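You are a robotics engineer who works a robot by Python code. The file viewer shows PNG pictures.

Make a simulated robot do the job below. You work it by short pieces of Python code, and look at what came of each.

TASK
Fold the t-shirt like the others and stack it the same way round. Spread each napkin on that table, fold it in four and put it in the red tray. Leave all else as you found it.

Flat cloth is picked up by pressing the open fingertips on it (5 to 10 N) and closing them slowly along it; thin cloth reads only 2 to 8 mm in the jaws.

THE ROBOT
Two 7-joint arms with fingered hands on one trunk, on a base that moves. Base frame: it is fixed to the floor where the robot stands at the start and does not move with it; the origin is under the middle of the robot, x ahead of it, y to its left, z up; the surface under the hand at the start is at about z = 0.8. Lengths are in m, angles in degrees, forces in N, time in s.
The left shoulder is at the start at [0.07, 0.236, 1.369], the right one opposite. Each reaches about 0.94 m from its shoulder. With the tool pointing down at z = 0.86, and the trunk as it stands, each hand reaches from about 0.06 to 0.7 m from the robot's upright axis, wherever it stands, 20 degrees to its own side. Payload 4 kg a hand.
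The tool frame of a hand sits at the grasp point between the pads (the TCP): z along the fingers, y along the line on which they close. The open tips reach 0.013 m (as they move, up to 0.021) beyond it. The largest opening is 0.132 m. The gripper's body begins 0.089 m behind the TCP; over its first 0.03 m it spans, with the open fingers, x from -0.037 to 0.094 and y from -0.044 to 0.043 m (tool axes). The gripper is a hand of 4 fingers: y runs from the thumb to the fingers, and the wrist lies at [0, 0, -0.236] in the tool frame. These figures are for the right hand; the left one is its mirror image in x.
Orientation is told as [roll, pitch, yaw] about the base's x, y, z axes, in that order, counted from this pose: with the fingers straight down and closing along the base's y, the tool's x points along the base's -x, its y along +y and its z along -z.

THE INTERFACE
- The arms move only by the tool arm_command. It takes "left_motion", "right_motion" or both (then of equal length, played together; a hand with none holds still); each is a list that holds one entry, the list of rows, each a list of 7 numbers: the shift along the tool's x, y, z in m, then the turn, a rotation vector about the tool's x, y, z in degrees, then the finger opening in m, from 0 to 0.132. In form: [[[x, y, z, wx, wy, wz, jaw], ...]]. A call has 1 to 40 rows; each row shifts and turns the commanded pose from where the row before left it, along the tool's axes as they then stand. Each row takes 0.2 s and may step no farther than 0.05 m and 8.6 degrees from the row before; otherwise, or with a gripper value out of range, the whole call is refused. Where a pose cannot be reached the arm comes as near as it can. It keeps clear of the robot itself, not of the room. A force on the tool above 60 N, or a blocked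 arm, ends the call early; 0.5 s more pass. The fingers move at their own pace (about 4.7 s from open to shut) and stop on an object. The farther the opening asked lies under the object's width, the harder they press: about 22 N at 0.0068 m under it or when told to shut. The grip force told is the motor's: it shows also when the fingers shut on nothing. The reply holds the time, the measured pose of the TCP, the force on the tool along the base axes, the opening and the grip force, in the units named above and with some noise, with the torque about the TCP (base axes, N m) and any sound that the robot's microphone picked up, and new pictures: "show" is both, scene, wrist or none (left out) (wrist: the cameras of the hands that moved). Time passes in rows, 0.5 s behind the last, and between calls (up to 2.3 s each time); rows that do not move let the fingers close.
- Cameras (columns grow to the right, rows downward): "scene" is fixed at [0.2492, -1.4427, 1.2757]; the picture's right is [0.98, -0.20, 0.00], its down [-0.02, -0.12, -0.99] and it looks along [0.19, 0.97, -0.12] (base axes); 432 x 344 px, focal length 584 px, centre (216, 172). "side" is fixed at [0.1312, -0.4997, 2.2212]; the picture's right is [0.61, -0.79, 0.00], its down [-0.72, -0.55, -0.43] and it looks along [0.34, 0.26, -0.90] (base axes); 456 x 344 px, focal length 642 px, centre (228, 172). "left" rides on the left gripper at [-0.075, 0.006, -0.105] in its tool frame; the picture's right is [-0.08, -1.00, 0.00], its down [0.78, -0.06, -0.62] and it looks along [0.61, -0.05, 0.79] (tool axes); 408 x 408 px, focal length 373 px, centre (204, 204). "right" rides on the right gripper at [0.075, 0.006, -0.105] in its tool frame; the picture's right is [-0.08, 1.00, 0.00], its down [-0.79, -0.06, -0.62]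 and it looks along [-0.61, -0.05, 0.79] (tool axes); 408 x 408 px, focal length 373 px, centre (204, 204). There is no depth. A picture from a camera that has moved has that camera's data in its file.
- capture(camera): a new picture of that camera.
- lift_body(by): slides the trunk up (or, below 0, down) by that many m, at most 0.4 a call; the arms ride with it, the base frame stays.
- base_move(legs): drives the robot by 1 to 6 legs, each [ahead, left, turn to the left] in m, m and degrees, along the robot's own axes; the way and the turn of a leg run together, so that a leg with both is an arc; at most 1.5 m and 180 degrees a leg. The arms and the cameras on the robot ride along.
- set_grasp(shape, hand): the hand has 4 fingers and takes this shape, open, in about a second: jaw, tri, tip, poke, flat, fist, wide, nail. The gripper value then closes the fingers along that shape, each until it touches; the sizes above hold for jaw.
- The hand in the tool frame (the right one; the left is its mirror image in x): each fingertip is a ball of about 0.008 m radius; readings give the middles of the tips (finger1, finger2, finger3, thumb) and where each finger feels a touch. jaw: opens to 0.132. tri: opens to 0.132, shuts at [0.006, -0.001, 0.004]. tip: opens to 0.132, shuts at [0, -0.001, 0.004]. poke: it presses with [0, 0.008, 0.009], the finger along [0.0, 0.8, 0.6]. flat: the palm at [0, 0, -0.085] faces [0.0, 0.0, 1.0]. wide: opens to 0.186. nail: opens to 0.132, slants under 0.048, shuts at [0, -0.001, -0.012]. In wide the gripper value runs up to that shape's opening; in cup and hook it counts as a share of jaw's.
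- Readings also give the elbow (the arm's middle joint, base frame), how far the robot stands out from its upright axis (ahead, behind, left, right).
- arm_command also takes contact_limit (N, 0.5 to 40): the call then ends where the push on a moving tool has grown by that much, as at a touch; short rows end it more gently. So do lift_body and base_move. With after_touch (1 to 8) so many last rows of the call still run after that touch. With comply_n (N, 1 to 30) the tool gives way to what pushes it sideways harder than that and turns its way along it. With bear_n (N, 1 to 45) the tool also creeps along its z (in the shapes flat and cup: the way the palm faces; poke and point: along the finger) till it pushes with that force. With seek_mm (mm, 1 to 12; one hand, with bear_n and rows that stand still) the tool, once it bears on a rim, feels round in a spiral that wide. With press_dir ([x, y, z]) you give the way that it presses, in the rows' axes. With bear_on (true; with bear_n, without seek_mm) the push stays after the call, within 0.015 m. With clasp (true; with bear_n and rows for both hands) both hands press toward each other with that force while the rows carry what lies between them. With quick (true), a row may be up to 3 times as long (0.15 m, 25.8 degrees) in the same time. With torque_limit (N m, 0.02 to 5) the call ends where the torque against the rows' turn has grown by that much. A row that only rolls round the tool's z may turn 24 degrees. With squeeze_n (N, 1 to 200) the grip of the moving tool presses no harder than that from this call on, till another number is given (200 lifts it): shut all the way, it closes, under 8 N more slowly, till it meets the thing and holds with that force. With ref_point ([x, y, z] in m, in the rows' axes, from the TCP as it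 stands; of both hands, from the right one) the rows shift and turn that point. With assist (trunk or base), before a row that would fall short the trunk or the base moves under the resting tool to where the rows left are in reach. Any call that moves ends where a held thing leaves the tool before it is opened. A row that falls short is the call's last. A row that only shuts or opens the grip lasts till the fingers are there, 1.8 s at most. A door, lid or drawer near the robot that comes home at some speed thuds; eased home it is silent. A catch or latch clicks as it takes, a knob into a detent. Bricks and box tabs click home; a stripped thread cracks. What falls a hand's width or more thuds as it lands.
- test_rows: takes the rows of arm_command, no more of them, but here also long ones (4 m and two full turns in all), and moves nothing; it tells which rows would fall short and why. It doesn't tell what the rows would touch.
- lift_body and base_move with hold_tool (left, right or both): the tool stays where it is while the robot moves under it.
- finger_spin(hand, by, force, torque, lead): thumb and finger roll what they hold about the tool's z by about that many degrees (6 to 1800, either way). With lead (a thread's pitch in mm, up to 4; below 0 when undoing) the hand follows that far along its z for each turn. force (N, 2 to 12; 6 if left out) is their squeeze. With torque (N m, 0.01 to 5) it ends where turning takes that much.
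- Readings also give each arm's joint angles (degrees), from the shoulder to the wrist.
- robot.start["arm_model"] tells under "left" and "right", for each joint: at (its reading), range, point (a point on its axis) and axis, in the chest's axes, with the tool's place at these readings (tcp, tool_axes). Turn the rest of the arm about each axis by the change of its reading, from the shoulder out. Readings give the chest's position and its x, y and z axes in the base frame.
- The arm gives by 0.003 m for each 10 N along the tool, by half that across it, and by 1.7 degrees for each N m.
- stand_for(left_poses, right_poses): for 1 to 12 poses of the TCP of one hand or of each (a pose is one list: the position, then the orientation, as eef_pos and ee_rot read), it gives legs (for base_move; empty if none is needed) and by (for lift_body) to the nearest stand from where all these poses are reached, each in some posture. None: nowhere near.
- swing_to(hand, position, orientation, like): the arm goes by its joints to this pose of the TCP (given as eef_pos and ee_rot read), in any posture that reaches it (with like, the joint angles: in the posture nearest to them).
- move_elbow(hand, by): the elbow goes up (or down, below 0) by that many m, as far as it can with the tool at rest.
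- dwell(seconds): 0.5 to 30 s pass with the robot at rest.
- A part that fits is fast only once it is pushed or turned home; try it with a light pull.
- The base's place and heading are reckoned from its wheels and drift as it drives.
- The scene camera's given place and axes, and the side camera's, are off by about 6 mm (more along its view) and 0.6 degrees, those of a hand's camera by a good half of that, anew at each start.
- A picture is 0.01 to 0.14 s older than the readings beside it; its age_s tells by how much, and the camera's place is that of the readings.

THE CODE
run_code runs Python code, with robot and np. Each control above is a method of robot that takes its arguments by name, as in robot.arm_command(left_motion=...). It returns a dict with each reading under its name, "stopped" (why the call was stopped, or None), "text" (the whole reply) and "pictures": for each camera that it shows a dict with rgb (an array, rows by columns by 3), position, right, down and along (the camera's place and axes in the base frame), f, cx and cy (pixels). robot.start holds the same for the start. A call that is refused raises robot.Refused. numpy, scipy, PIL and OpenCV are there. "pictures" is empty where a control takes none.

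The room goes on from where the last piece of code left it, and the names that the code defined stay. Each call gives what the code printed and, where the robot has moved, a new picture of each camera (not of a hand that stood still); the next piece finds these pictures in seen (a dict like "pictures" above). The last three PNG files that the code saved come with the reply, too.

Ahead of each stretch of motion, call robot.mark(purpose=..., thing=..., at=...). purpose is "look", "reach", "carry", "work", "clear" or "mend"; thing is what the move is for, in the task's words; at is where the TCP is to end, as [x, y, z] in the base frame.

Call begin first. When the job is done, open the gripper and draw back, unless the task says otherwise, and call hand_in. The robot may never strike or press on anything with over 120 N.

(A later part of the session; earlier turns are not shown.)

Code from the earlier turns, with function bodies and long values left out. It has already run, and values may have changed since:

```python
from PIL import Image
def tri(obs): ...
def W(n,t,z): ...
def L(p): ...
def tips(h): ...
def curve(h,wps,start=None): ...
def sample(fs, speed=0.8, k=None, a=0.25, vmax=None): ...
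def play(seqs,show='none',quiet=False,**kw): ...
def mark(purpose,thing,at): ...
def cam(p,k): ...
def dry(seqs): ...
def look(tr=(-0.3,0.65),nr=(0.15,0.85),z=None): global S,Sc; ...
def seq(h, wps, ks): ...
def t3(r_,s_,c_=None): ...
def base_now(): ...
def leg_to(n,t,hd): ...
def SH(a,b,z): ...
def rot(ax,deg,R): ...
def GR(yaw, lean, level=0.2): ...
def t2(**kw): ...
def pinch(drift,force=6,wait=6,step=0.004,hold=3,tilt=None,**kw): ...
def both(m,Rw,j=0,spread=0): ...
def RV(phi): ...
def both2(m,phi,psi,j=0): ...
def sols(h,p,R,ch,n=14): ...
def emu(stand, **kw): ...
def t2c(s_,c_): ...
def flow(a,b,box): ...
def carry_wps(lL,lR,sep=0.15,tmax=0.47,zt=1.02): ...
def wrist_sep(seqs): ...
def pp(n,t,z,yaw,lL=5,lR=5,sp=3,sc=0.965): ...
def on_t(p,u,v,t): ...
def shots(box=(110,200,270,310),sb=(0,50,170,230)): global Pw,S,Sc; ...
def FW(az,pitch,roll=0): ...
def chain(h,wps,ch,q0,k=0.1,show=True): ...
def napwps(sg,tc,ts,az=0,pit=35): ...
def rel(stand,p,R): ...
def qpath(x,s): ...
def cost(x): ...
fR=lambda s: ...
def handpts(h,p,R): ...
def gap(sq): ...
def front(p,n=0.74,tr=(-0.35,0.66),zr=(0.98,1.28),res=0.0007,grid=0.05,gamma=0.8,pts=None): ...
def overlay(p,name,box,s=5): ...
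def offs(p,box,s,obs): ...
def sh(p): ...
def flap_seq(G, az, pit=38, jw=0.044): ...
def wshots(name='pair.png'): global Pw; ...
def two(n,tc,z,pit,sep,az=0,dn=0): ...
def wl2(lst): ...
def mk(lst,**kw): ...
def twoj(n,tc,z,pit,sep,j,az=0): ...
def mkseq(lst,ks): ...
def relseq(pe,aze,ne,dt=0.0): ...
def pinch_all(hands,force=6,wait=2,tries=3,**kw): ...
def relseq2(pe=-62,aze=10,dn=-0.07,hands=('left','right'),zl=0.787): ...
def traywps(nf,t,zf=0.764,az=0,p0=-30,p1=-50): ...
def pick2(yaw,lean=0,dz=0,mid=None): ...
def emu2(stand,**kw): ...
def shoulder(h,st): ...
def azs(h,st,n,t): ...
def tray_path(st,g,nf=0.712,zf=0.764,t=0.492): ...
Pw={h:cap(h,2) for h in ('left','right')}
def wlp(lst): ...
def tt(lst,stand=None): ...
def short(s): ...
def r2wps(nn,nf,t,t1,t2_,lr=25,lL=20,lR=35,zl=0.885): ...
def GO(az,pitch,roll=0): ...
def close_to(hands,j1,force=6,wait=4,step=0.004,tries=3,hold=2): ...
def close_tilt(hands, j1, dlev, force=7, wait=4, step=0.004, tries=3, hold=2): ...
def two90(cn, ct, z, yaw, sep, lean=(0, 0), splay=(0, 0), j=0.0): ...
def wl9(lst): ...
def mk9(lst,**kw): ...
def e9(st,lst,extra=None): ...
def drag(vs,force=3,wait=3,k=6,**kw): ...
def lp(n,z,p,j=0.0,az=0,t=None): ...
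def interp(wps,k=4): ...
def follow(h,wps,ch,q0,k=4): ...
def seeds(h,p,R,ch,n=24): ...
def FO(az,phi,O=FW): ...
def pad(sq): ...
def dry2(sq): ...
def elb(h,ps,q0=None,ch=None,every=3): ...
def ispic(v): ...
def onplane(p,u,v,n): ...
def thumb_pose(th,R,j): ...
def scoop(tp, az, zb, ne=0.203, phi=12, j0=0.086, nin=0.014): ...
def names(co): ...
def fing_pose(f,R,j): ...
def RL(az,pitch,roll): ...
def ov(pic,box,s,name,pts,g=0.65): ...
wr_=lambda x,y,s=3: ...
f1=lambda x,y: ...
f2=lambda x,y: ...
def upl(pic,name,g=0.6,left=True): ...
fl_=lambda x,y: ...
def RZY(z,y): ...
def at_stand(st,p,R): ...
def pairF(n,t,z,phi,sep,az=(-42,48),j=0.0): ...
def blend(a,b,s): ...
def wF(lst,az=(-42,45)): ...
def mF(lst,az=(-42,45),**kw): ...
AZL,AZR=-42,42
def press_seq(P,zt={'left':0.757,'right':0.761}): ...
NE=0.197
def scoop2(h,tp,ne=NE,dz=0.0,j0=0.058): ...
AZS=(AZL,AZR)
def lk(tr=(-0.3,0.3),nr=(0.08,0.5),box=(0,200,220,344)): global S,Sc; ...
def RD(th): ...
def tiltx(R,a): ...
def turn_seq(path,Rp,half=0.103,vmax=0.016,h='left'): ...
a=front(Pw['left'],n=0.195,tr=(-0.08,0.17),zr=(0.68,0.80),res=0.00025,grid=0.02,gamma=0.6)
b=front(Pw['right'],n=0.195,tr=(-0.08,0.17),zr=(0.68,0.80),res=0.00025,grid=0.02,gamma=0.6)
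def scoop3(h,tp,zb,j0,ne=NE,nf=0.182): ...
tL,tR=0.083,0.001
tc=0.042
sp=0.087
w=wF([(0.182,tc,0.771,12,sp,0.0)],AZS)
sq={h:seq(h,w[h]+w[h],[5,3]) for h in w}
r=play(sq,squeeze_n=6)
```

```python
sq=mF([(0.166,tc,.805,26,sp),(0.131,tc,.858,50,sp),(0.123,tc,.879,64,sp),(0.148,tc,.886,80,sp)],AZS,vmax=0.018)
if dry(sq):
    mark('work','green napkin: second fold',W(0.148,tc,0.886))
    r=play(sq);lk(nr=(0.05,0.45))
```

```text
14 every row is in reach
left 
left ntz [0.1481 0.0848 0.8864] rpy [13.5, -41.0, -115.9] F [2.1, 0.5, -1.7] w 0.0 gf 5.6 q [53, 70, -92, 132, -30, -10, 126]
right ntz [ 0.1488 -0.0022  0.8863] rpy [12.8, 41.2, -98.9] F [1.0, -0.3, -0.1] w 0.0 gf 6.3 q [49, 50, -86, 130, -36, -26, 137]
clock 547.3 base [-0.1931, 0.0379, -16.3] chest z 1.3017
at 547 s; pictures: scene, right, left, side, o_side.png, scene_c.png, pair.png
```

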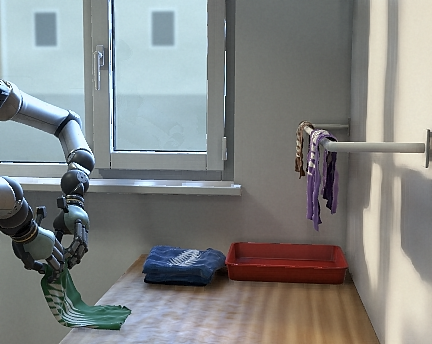

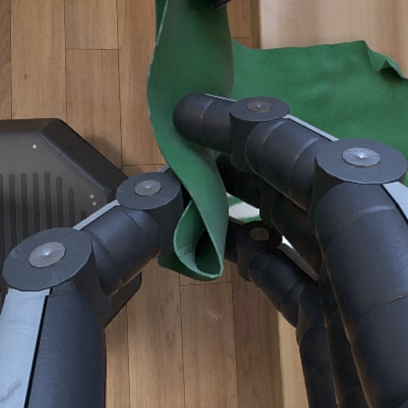

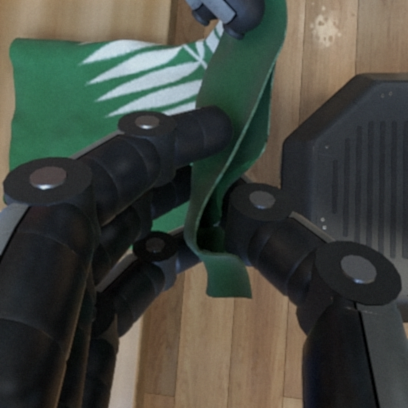

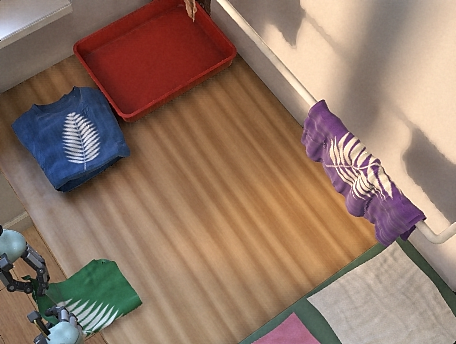

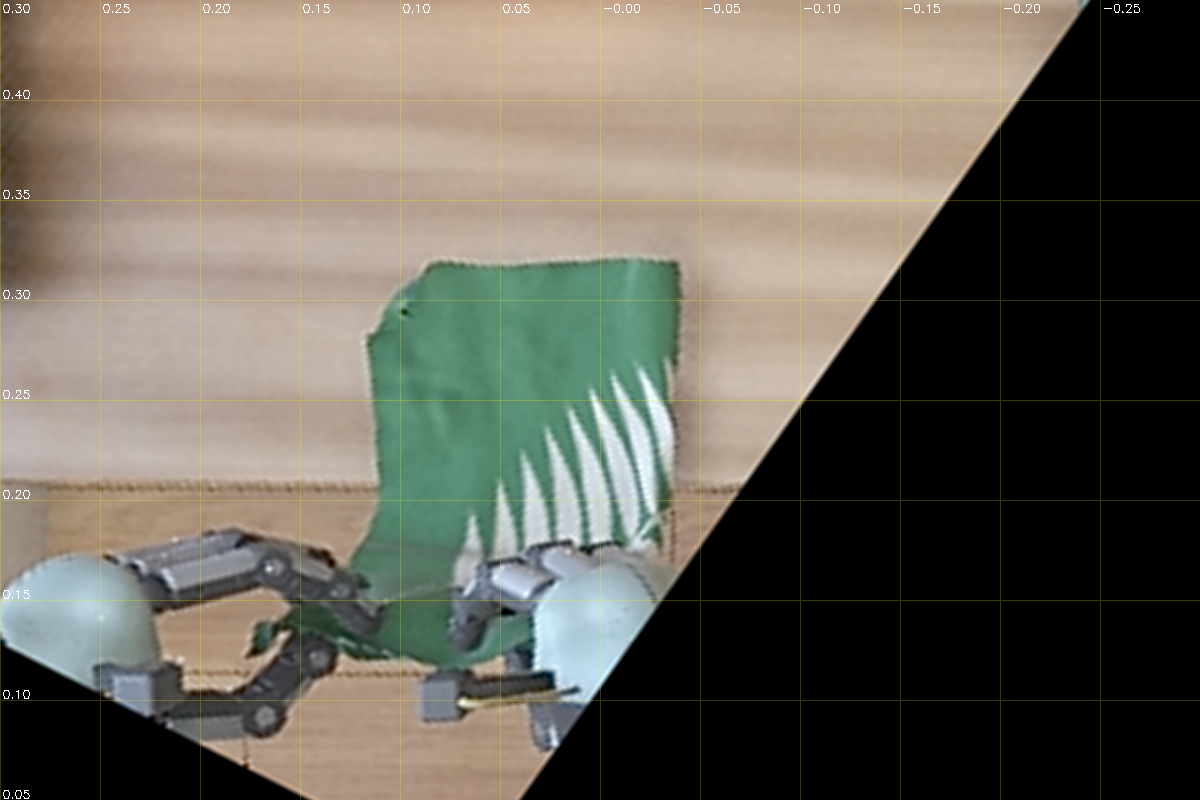

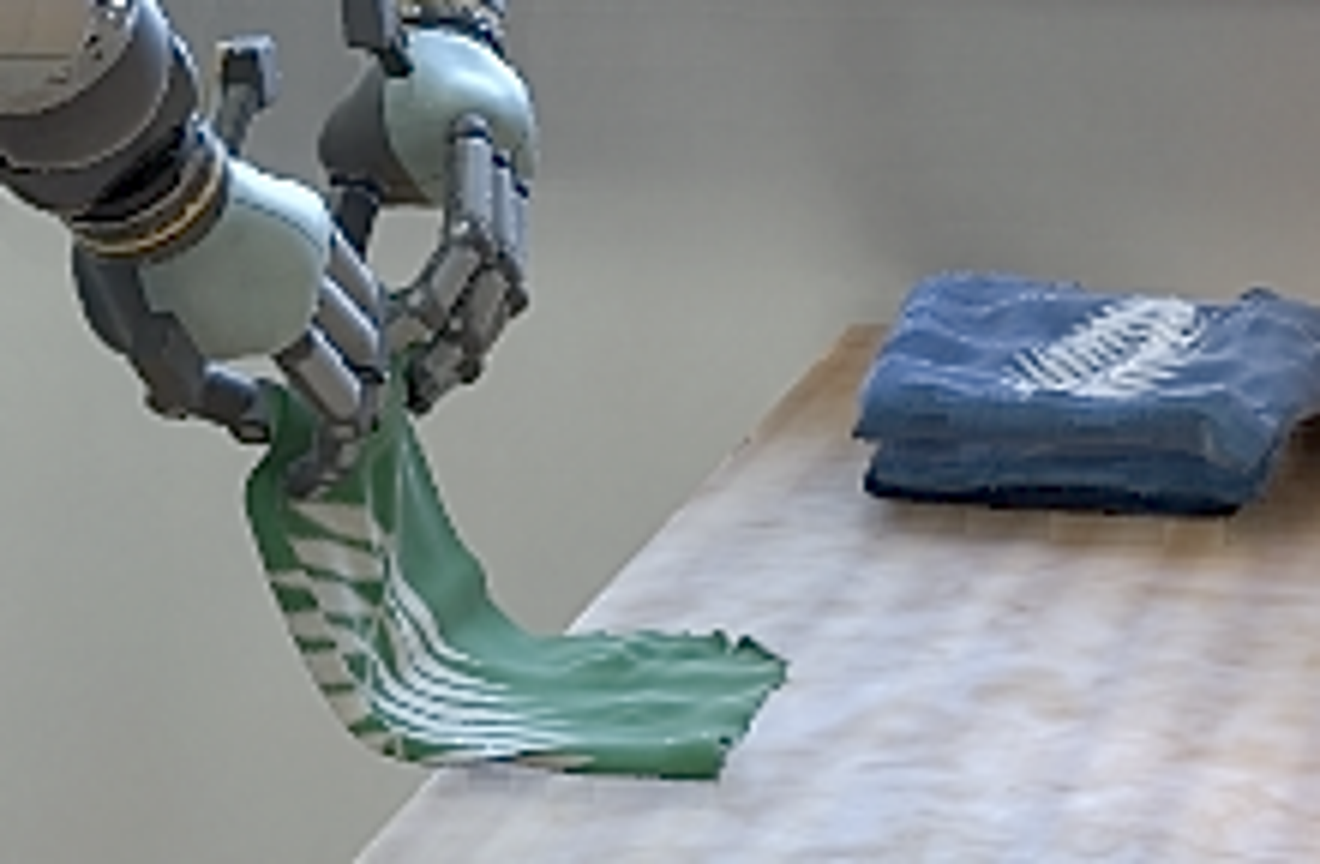

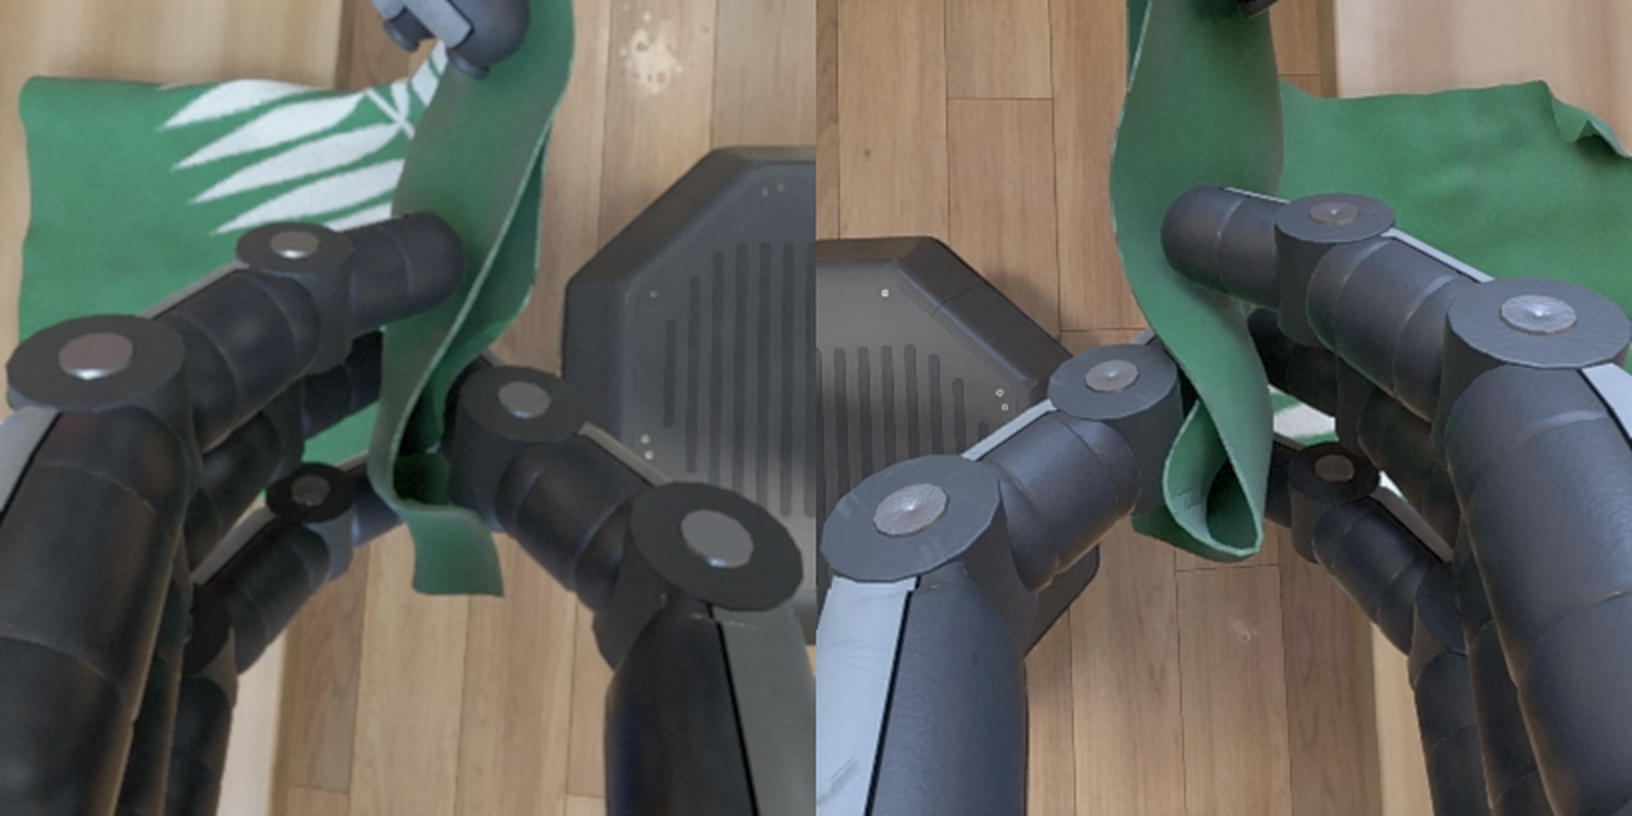

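```python
tc=0.035
sq=mF([(0.197,0.039,0.88,100,sp),(0.248,tc,0.852,122,sp),(0.274,tc,0.808,137,sp)],AZS,vmax=0.018)
if dry(sq):
    mark('work','green napkin: second fold',W(0.274,tc,0.808))
    r=play(sq);lk(nr=(0.1,0.45),tr=(-0.2,0.3))
```

```text
13 every row is in reach
left 
left ntz [0.2738 0.0788 0.8082] rpy [-54.9, -27.2, -73.8] F [1.9, 0.4, -1.4] w 0.0 gf 6.1 q [69, 15, -118, 40, -68, 68, 131]
right ntz [ 0.2744 -0.0081  0.8074] rpy [-54.9, 27.1, -140.5] F [-0.4, 1.8, -1.2] w 0.0 gf 5.8 q [65, 8, -105, 38, -69, 57, 138]
clock 551.1 base [-0.1931, 0.0379, -16.3] chest z 1.3021
at 551 s; pictures: scene, right, left, side, o_side.png, scene_c.png, pair.png
```

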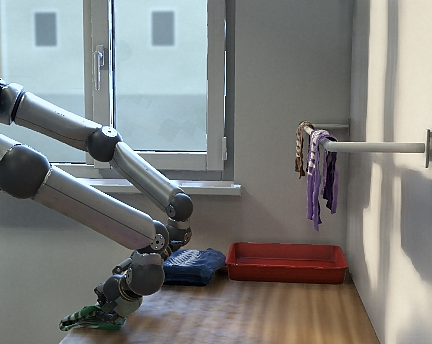

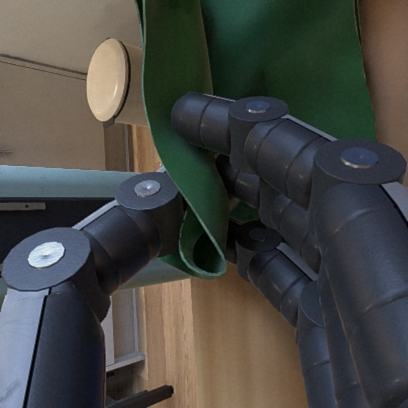

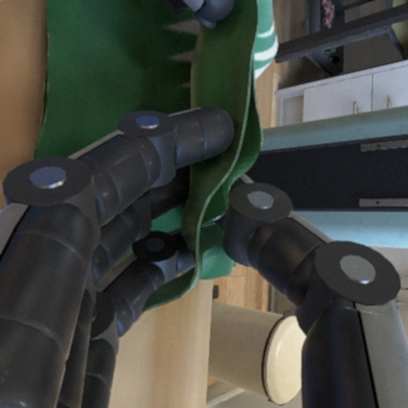

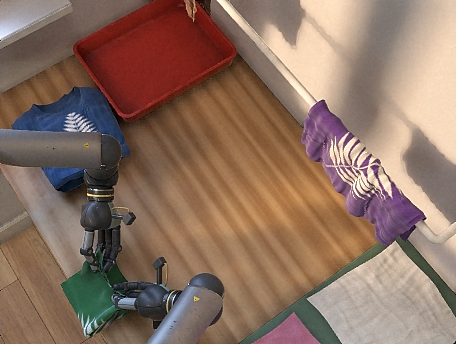

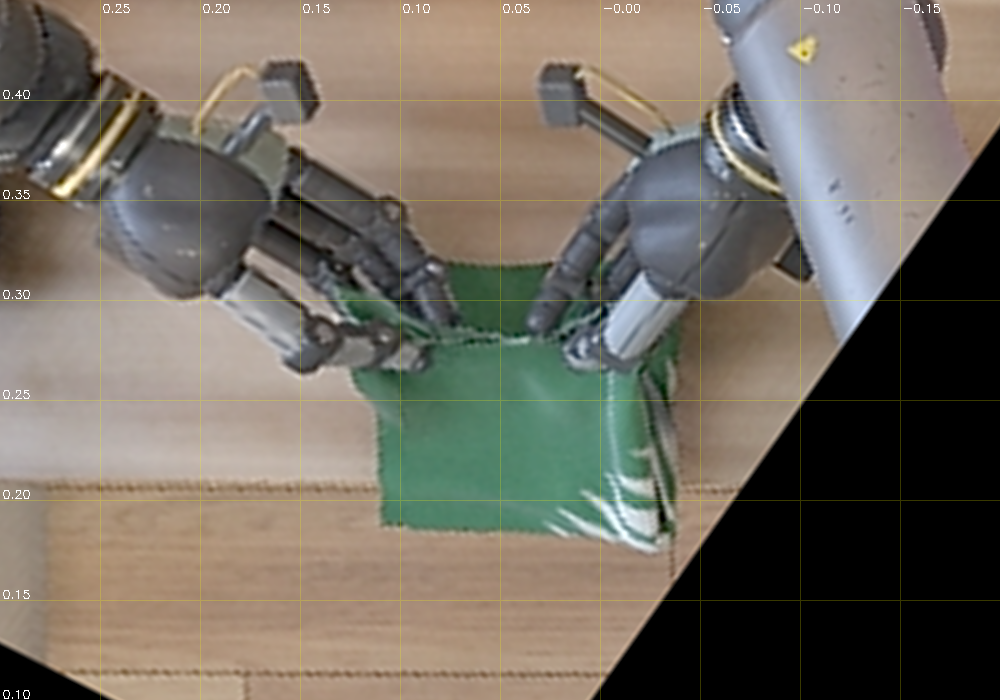

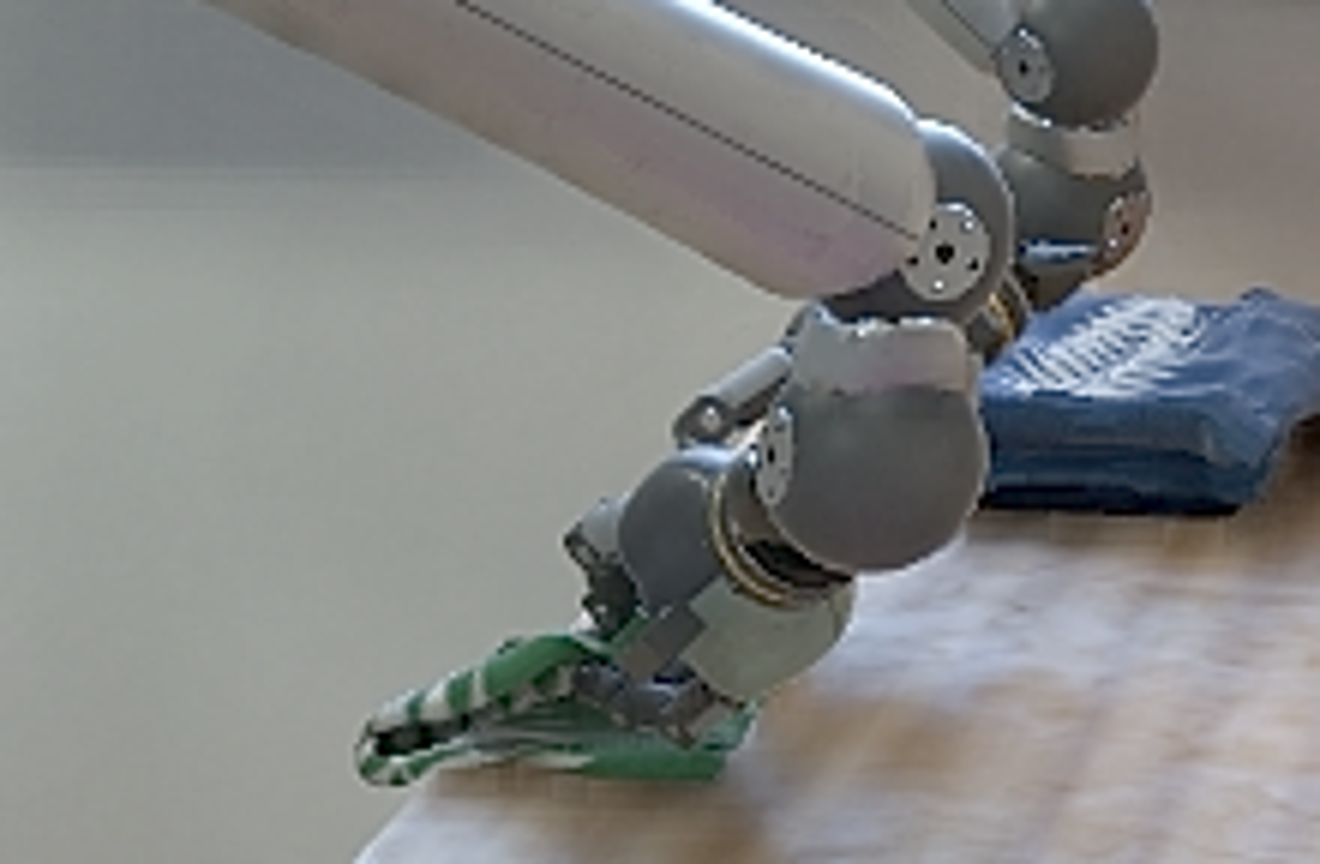

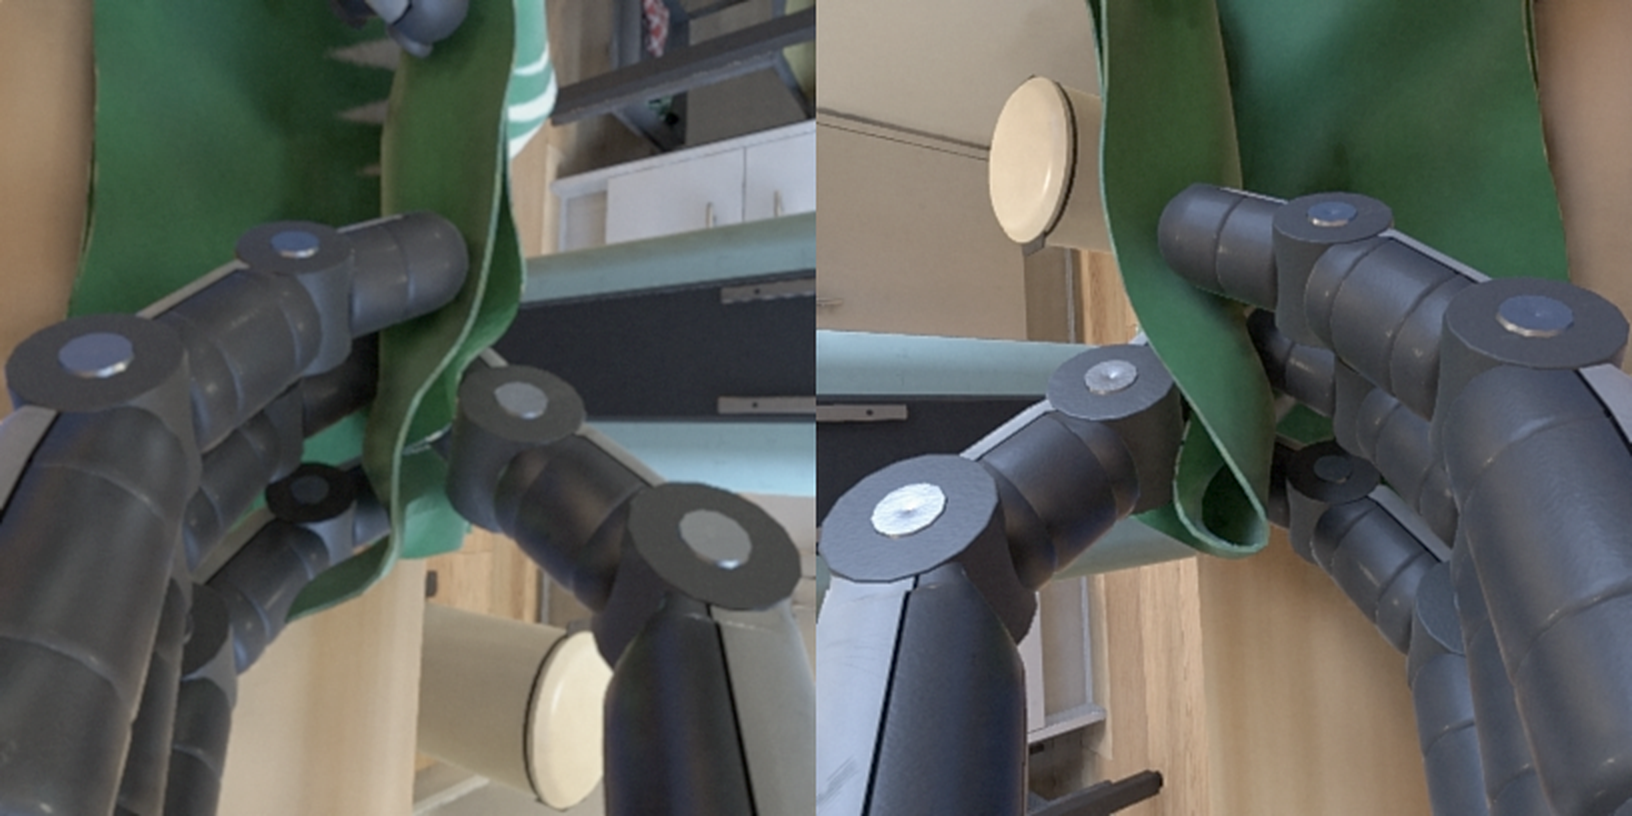

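```python
def rel_fold(n0,tc,sp,dz=0.0):
    rl=[(n0,tc,0.801+dz,137,sp,0.0),(n0+0.006,tc,0.800+dz,136,sp,0.012),(n0+0.014,tc,0.802+dz,133,sp,0.026),(n0+0.042,tc,0.806+dz,126,sp+0.01,0.038),(n0+0.057,tc,0.835+dz,116,sp+0.03,0.05)]
    w=wF(rl,AZS);return {h:seq(h,w[h],[2,2,3,4,3]) for h in w}
sq=rel_fold(0.284,tc-0.001,sp,0.005)
if dry(sq):
    mark('clear','green napkin: let go of the second fold',W(0.34,tc,0.84))
    r=play(sq);lk(nr=(0.1,0.45),tr=(-0.2,0.3))
```

```text
14 every row is in reach
left 
left ntz [0.3414 0.0922 0.8396] rpy [-33.5, -37.0, -85.8] F [2.1, 1.2, -1.1] w 0.0492 gf 0.1 q [71, 26, -98, 52, -66, 45, 126]
right ntz [ 0.3404 -0.0247  0.8406] rpy [-33.3, 37.3, -128.6] F [-0.2, 0.8, -1.2] w 0.0475 gf 0.1 q [67, 20, -89, 56, -65, 34, 135]
clock 554.5 base [-0.1931, 0.0379, -16.3] chest z 1.3021
at 555 s; pictures: scene, right, left, side, o_side.png, scene_c.png, pair.png
```

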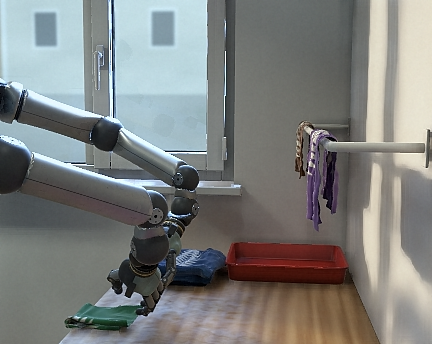

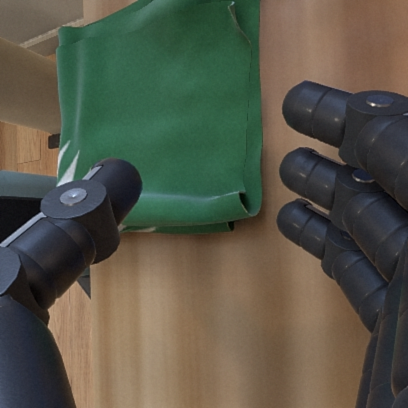

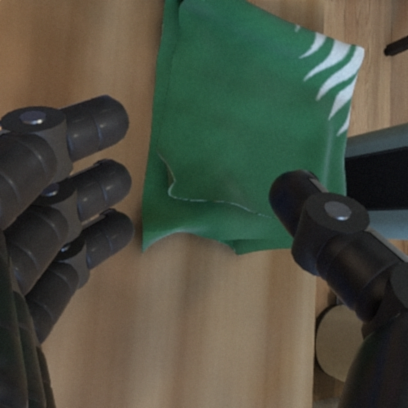

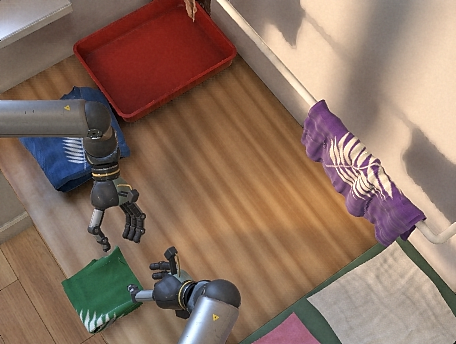

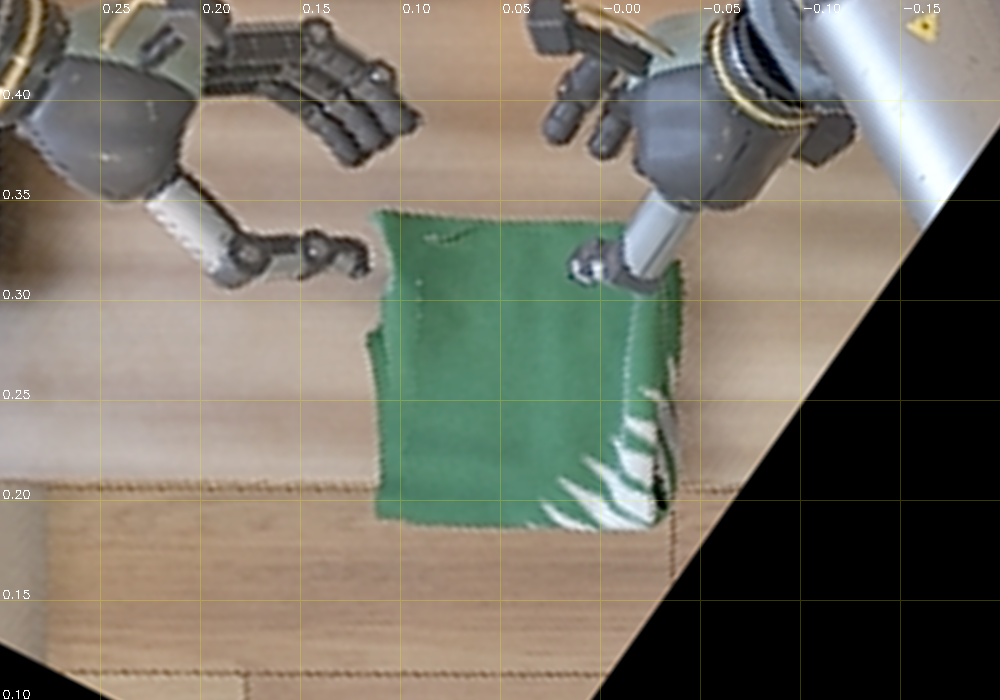

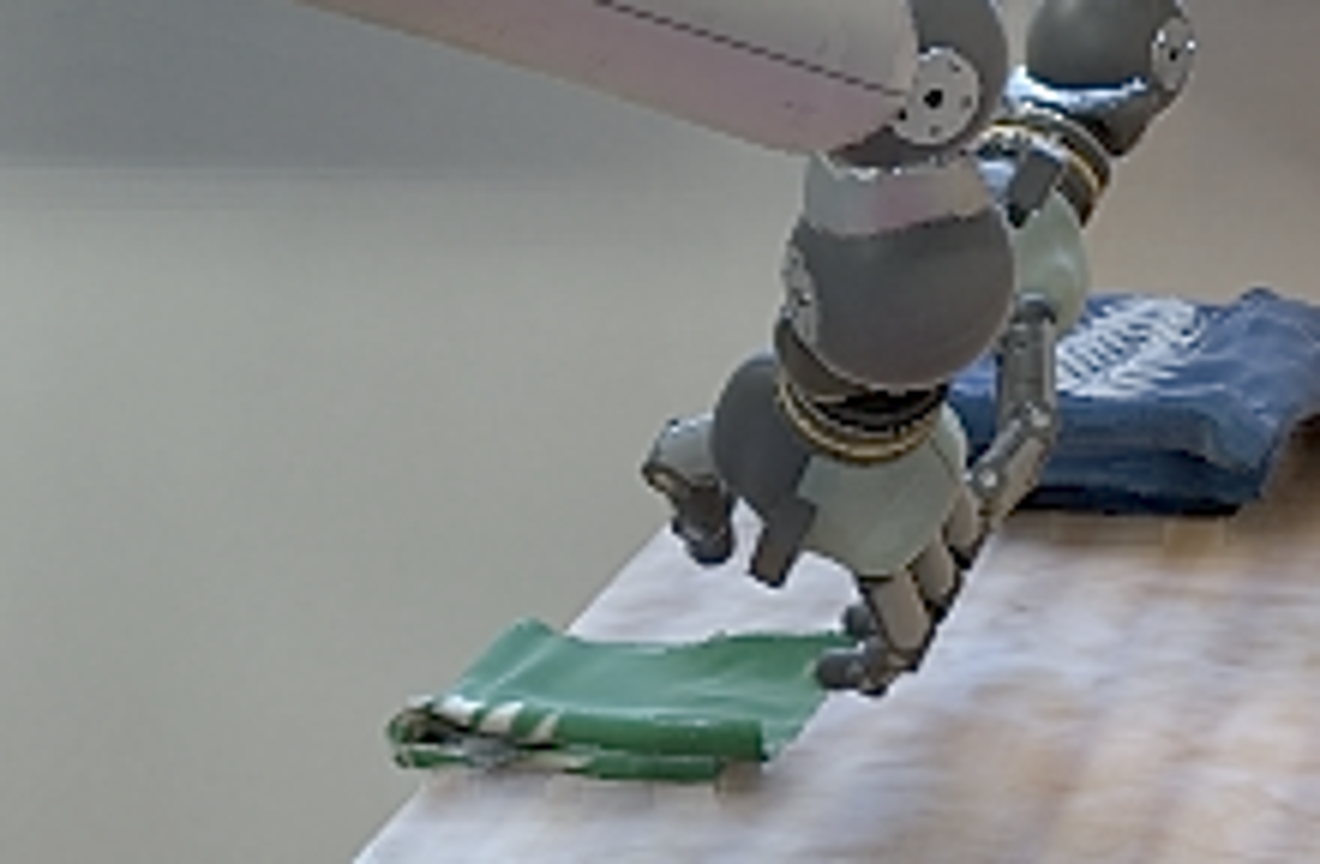

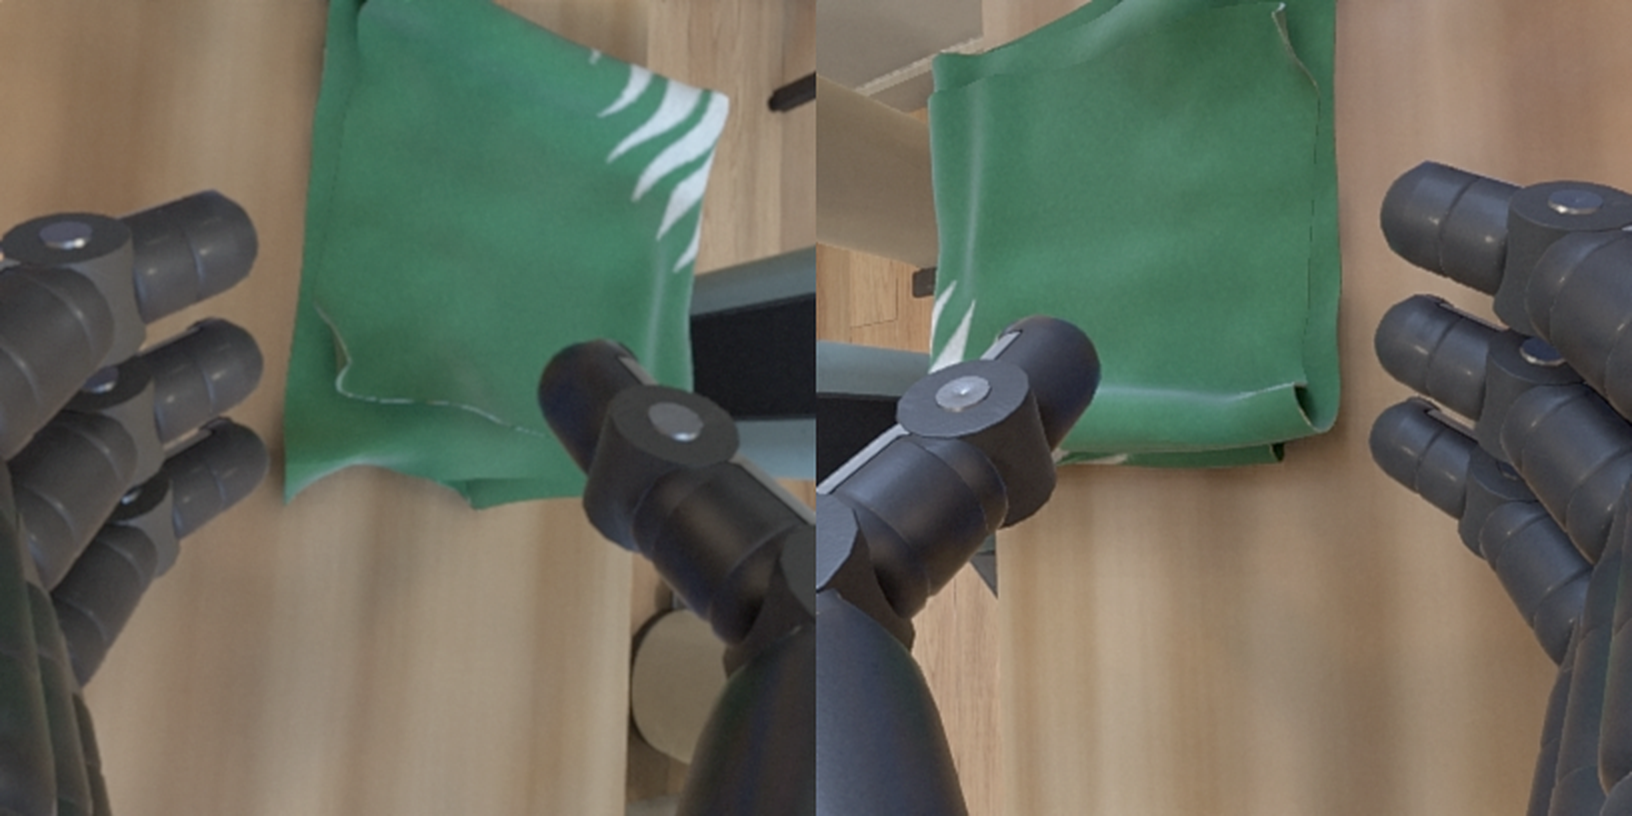

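```python
print(L(GO(-25,-10).T).round(2))
def fing_poseG(f,R,j): return fing_pose(f,R,j)
for az in (-15,-25):
    Rg=GO(az,-10)
    ll=[(W(0.30,0.16,0.90),RZY((0.0,-0.45,-0.9),(0.6,0.8,0)),0.05),(W(0.22,0.16,0.89),RZY((0.5,-0.35,-0.75),(-0.3,0.9,-0.5)),0.05),(W(0.16,0.09,0.83),RL(az,-25,-140),0.05),fing_pose(W(0.14,0.05,0.742),Rg,0.05),fing_pose(W(0.18,0.04,0.742),Rg,0.05)]
    print([L(x[1][:,1]).round(2) for x in ll])
    s2=sample({'left':curve('left',ll)[0]})['left'];print(len(s2))
    q=elb('left',s2,every=4)
    print(t2(left=ll+[(W(0.2,0.05,0.83),GO(az,-30),0),(W(0.25,0.1,0.93),GO(az,-40),0),(W(0.33,0.15,0.96),GO(az,-45),0)]))
```

```text
[[-0.42 -0.91  0.  ]
 [-0.16  0.07 -0.98]
 [ 0.89 -0.42 -0.17]]
[array([ 0.64,  0.69, -0.34]), array([-0.24,  0.81, -0.54]), array([-0.15,  0.7 , -0.69]), array([-0.17,  0.04, -0.98]), array([-0.17,  0.04, -0.98])]
32
0 [ 71  26 -98  53 -66  44 127] 0.0 elb [0.18 0.35 1.19]
4 [ 67  42 -84  77 -66  25 148] 0.0 elb [0.13 0.43 1.2 ]
8 [ 54  51 -61 100 -76  -1 172] 0.029 elb [0.08 0.47 1.17]
12 [ 14  39 -11 116 -84 -26 172] 0.088 elb [-0.03  0.44  1.05]
16 [ -8  20   9 131 -84 -46 172] 0.12 elb [-0.14  0.34  0.98]
20 [-48 -20   9 131 -34 -28 128] 0.0 elb [-0.35  0.1   1.06]
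24 [-51 -12   0 112 -22   6 140] 0.0 elb [-0.37  0.14  1.06]
28 [-47 -13  -1 100 -24  21 156] 0.0 elb [-0.35  0.13  1.05]
31 [-42 -14  -2  98 -22  17 157] 0.0 elb [-0.33  0.13  1.03]
left hand would fall short: row 1, 2, 3, 4, 8 (row 1: joint 5, 7 at its end (1 is at the shoulder); short by 0.009 m and 4.0 degrees; another posture 
[array([ 0.64,  0.69, -0.34]), array([-0.24,  0.81, -0.54]), array([-0.02,  0.72, -0.69]), array([-0.16,  0.07, -0.98]), array([-0.16,  0.07, -0.98])]
31
0 [ 71  26 -98  53 -66  44 127] 0.0 elb [0.18 0.35 1.19]
4 [ 67  42 -84  78 -66  24 149] 0.0 elb [0.13 0.43 1.2 ]
8 [ 52  50 -58 101 -77  -3 172] 0.032 elb [0.07 0.47 1.17]
12 [ 13  39 -10 117 -84 -27 172] 0.091 elb [-0.04  0.43  1.04]
16 [ -9  18  11 132 -84 -48 172] 0.119 elb [-0.15  0.33  0.97]
20 [-46 -18  13 125 -43 -19 128] 0.0 elb [-0.34  0.11  1.05]
24 [-46 -12   9 108 -40   6 144] 0.0 elb [-0.35  0.15  1.04]
28 [-41 -13   7  99 -39  13 155] 0.0 elb [-0.33  0.14  1.03]
30 [-39 -13   6  98 -38  12 156] 0.0 elb [-0.31  0.14  1.02]
left hand would fall short: row 1, 2, 3, 7, 8 (row 1: joint 5, 7 at its end (1 is at the shoulder); short by 0.009 m and 4.0 degrees; another posture
at 555 s; pictures: scene, side
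```

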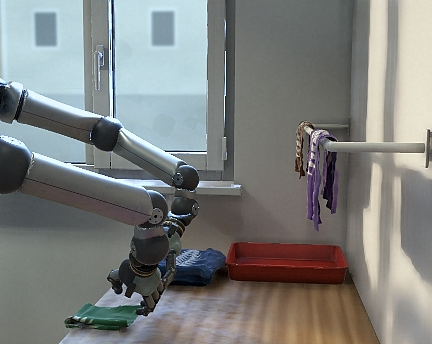

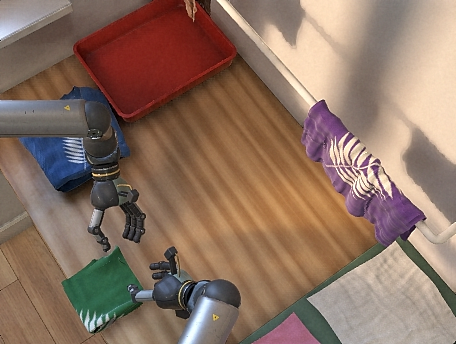

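```python
for az in (-15,-25,-35):
    Rg=GO(az,-10)
    ll=[(W(0.29,0.13,0.90),RZY((0.2,-0.5,-0.85),(0.6,-0.7,0.5)),0.05),(W(0.21,0.11,0.88),RL(az,-40,100),0.05),(W(0.15,0.07,0.82),RL(az,-20,150),0.05),fing_pose(W(0.14,0.05,0.742),Rg,0.05),fing_pose(W(0.18,0.04,0.742),Rg,0.05)]
    print([L(x[1][:,1]).round(2) for x in ll])
    l2=[(W(0.2,0.05,0.83),GO(az,-30),0),(W(0.25,0.1,0.93),GO(az,-40),0),(W(0.33,0.15,0.96),GO(az,-45),0)]
    s2=sample({'left':curve('left',ll+l2)[0]})['left'];print(len(s2))
    q=elb('left',s2,every=4)
    print(t2(left=ll+l2))
```

```text
[array([ 0.56, -0.65,  0.51]), array([-0.36, -0.92, -0.13]), array([-0.42, -0.41, -0.81]), array([-0.17,  0.04, -0.98]), array([-0.17,  0.04, -0.98])]
53
0 [ 71  26 -99  52 -66  45 126] 0.0 elb [0.18 0.34 1.19]
4 [ 72  32 -96  64 -64  36 124] 0.0 elb [0.17 0.38 1.2 ]
8 [ 74  42 -94  84 -59  22 116] 0.0 elb [0.14 0.43 1.22]
12 [ 75  53 -93 105 -53   5 101] 0.0 elb [0.1  0.48 1.24]
16 [ 71  59 -93 119 -46 -14  80] 0.0 elb [0.06 0.5  1.23]
20 [ 67  58 -95 130 -46 -40  62] 0.0 elb [0.06 0.5  1.22]
24 [  55   59 -107  137    7  -64   -6] 0.0 elb [0.03 0.5  1.17]
28 [  26   46 -108  132   80  -47 -102] 0.0 elb [-0.02  0.45  1.06]
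32 [   4   41  -95  120   75  -23 -128] 0.0 elb [-0.11  0.42  1.02]
36 [  -5   34  -88  103   71   -4 -146] 0.0 elb [-0.15  0.39  1.  ]
40 [  -2   32  -83  101   64   -9 -160] 0.0 elb [-0.14  0.37  0.99]
44 [  11   43  -81  133   63  -52 -172] 0.005 elb [-0.07  0.43  1.03]
48 [ 21  52 -44 136 -43 -64 -85] 0.0 elb [-0.03  0.48  1.1 ]
52 [ 29  52 -42 131 -57 -57 -74] 0.0 elb [0.   0.48 1.11]
every row is in reach
[array([ 0.56, -0.65,  0.51]), array([-0.52, -0.85, -0.13]), array([-0.48, -0.33, -0.81]), array([-0.16,  0.07, -0.98]), array([-0.16,  0.07, -0.98])]
55
0 [ 71  26 -99  52 -66  45 126] 0.0 elb [0.18 0.34 1.19]
4 [ 72  32 -96  63 -64  37 124] 0.0 elb [0.17 0.38 1.2 ]
8 [ 74  42 -94  83 -60  23 117] 0.0 elb [0.14 0.43 1.22]
12 [ 75  52 -93 103 -54   7 103] 0.0 elb [0.1  0.48 1.24]
16 [ 71  60 -93 118 -46 -11  81] 0.0 elb [0.06 0.5  1.23]
20 [ 67  60 -94 128 -43 -31  59] 0.0 elb [0.05 0.51 1.22]
24 [ 55  63 -96 135 -19 -51  14] 0.0 elb [0.02 0.52 1.19]
28 [  34   61 -103  136   41  -48  -65] 0.0 elb [-0.03  0.51  1.13]
32 [  15   52 -101  127   63  -29 -111] 0.0 elb [-0.07  0.47  1.07]
36 [   5   45  -97  113   64  -10 -134] 0.0 elb [-0.11  0.44  1.04]
40 [   1   37  -93   96   65    3 -152] 0.0 elb [-0.12  0.4   1.  ]
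44 [  12   47  -88  124   50  -35 -158] 0.0 elb [-0.07  0.45  1.05]
48 [  36   64  -77  138   -7  -55 -107] 0.0 elb [-0.02  0.52  1.16]
52 [ 48  64 -69 132 -37 -44 -82] 0.0 elb [0.01 0.52 1.19]
54 [ 49  64 -69 130 -39 -42 -82] 0.0 elb [0.01 0.52 1.19]
every row is in reach
[array([ 0.56, -0.65,  0.51]), array([-0.66, -0.74, -0.13]), array([-0.53, -0.24, -0.81]), array([-0.14,  0.1 , -0.98]), array([-0.14,  0.1 , -0.98])]
56
0 [ 71  26 -99  52 -66  45 126] 0.0 elb [0.18 0.34 1.19]
4 [ 72  31 -96  63 -64  37 124] 0.0 elb [0.17 0.38 1.2 ]
8 [ 74  41 -94  83 -60  23 117] 0.0 elb [0.14 0.43 1.22]
12 [ 75  52 -93 103 -54   7 103] 0.0 elb [0.1  0.48 1.24]
16 [ 71  60 -93 117 -45 -10  81] 0.0 elb [0.06 0.5  1.23]
20 [ 67  62 -93 126 -40 -26  55] 0.0 elb [0.05 0.51 1.22]
24 [ 56  66 -95 133 -22 -40  15] 0.0 elb [0.01 0.52 1.2 ]
28 [ 40  68 -97 135  13 -41 -42] 0.0 elb [-0.03  0.53  1.18]
32 [ 22  61 -99 130  43 -28 -94] 0.0 elb [-0.06  0.51  1.12]
36 [  12   54  -99  117   52   -9 -123] 0.0 elb [-0.09  0.48  1.08]
40 [   6   44  -97  100   58    6 -145] 0.0 elb [-0.1   0.44  1.03]
44 [  17   51  -94  117   42  -21 -150] 0.0 elb [-0.06  0.47  1.07]
48 [  39   67  -84  137   -2  -43 -116] 0.0 elb [-0.02  0.53  1.17]
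52 [ 52  68 -76 131 -31 -33 -92] 0.0 elb [0.   0.53 1.21]
55 [ 54  67 -74 128 -35 -30 -91] 0.0 elb [0.01 0.53 1.21]
every row is in reach
at 555 s; pictures: scene, side
```

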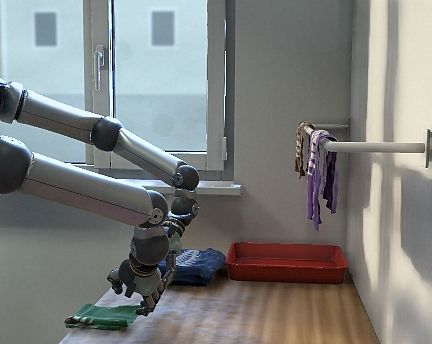

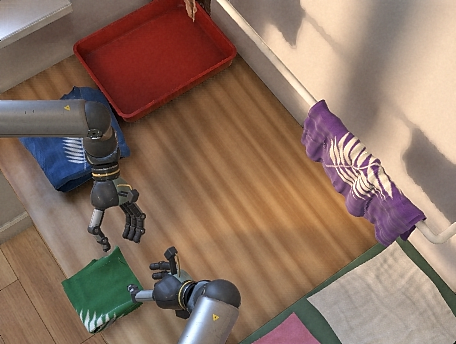

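```python
az=-25;Rg=GO(az,-10)
ll=[(W(0.29,0.13,0.895),RZY((0.2,-0.5,-0.85),(0.6,-0.7,0.5)),0.05),(W(0.20,0.11,0.875),RL(az,-38,100),0.048),(W(0.14,0.075,0.815),RL(az,-18,155),0.046),fing_pose(W(0.145,0.054,0.742),Rg,0.046)]
Rpr=FO(4,108)
rr=[(W(0.32,-0.02,0.85),FO(25,112),0.02),fing_pose(W(0.288,0.03,0.80),Rpr,0.004)]
fl,_=curve('left',ll);fr0,_=curve('right',rr)
fr=lambda s:fr0(min(1,max(0,(s-0.3)/0.7)))
sq=sample({'left':fl,'right':fr})
print(gap(sq));print(elb('right',sq['right'],every=10))
if dry(sq):
    mark('reach','green napkin: take the packet by its fold',ll[-1][0])
    r=play(sq);lk(nr=(0.1,0.45),tr=(-0.2,0.3))
```

```text
0.057
0 [ 67  20 -89  54 -65  35 134] 0.0 elb [ 0.19 -0.34  1.17]
10 [ 66  20 -88  53 -66  34 133] 0.0 elb [ 0.19 -0.34  1.17]
20 [ 70  19 -90  60 -69  26 138] 0.0 elb [ 0.2  -0.33  1.19]
30 [ 75  12 -97  64 -73  17 146] 0.0 elb [ 0.21 -0.29  1.21]
40 [  75   -2 -103   56  -76   12  150] 0.0 elb [ 0.21 -0.21  1.2 ]
42 [  75   -3 -103   55  -77   12  150] 0.0 elb [ 0.21 -0.2   1.2 ]
[  74.7259   -2.7391 -103.354    55.3882  -76.5065   11.9757  150.0551]
43 every row is in reach
left 
left ntz [0.1448 0.0537 0.7734] rpy [-79.9, 0.4, 48.1] F [1.7, -0.8, -1.8] w 0.0462 gf 0.1 q [6, 37, -100, 95, 70, 1, -149]
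right ntz [0.2812 0.0309 0.8077] rpy [-18.4, 3.9, -108.6] F [-1.0, 1.4, 0.0] w 0.0036 gf 0.1 q [75, -3, -104, 54, -77, 13, 150]
clock 564.7 base [-0.1931, 0.0379, -16.3] chest z 1.3021
at 565 s; pictures: scene, right, left, side, o_side.png, scene_c.png, pair.png
```

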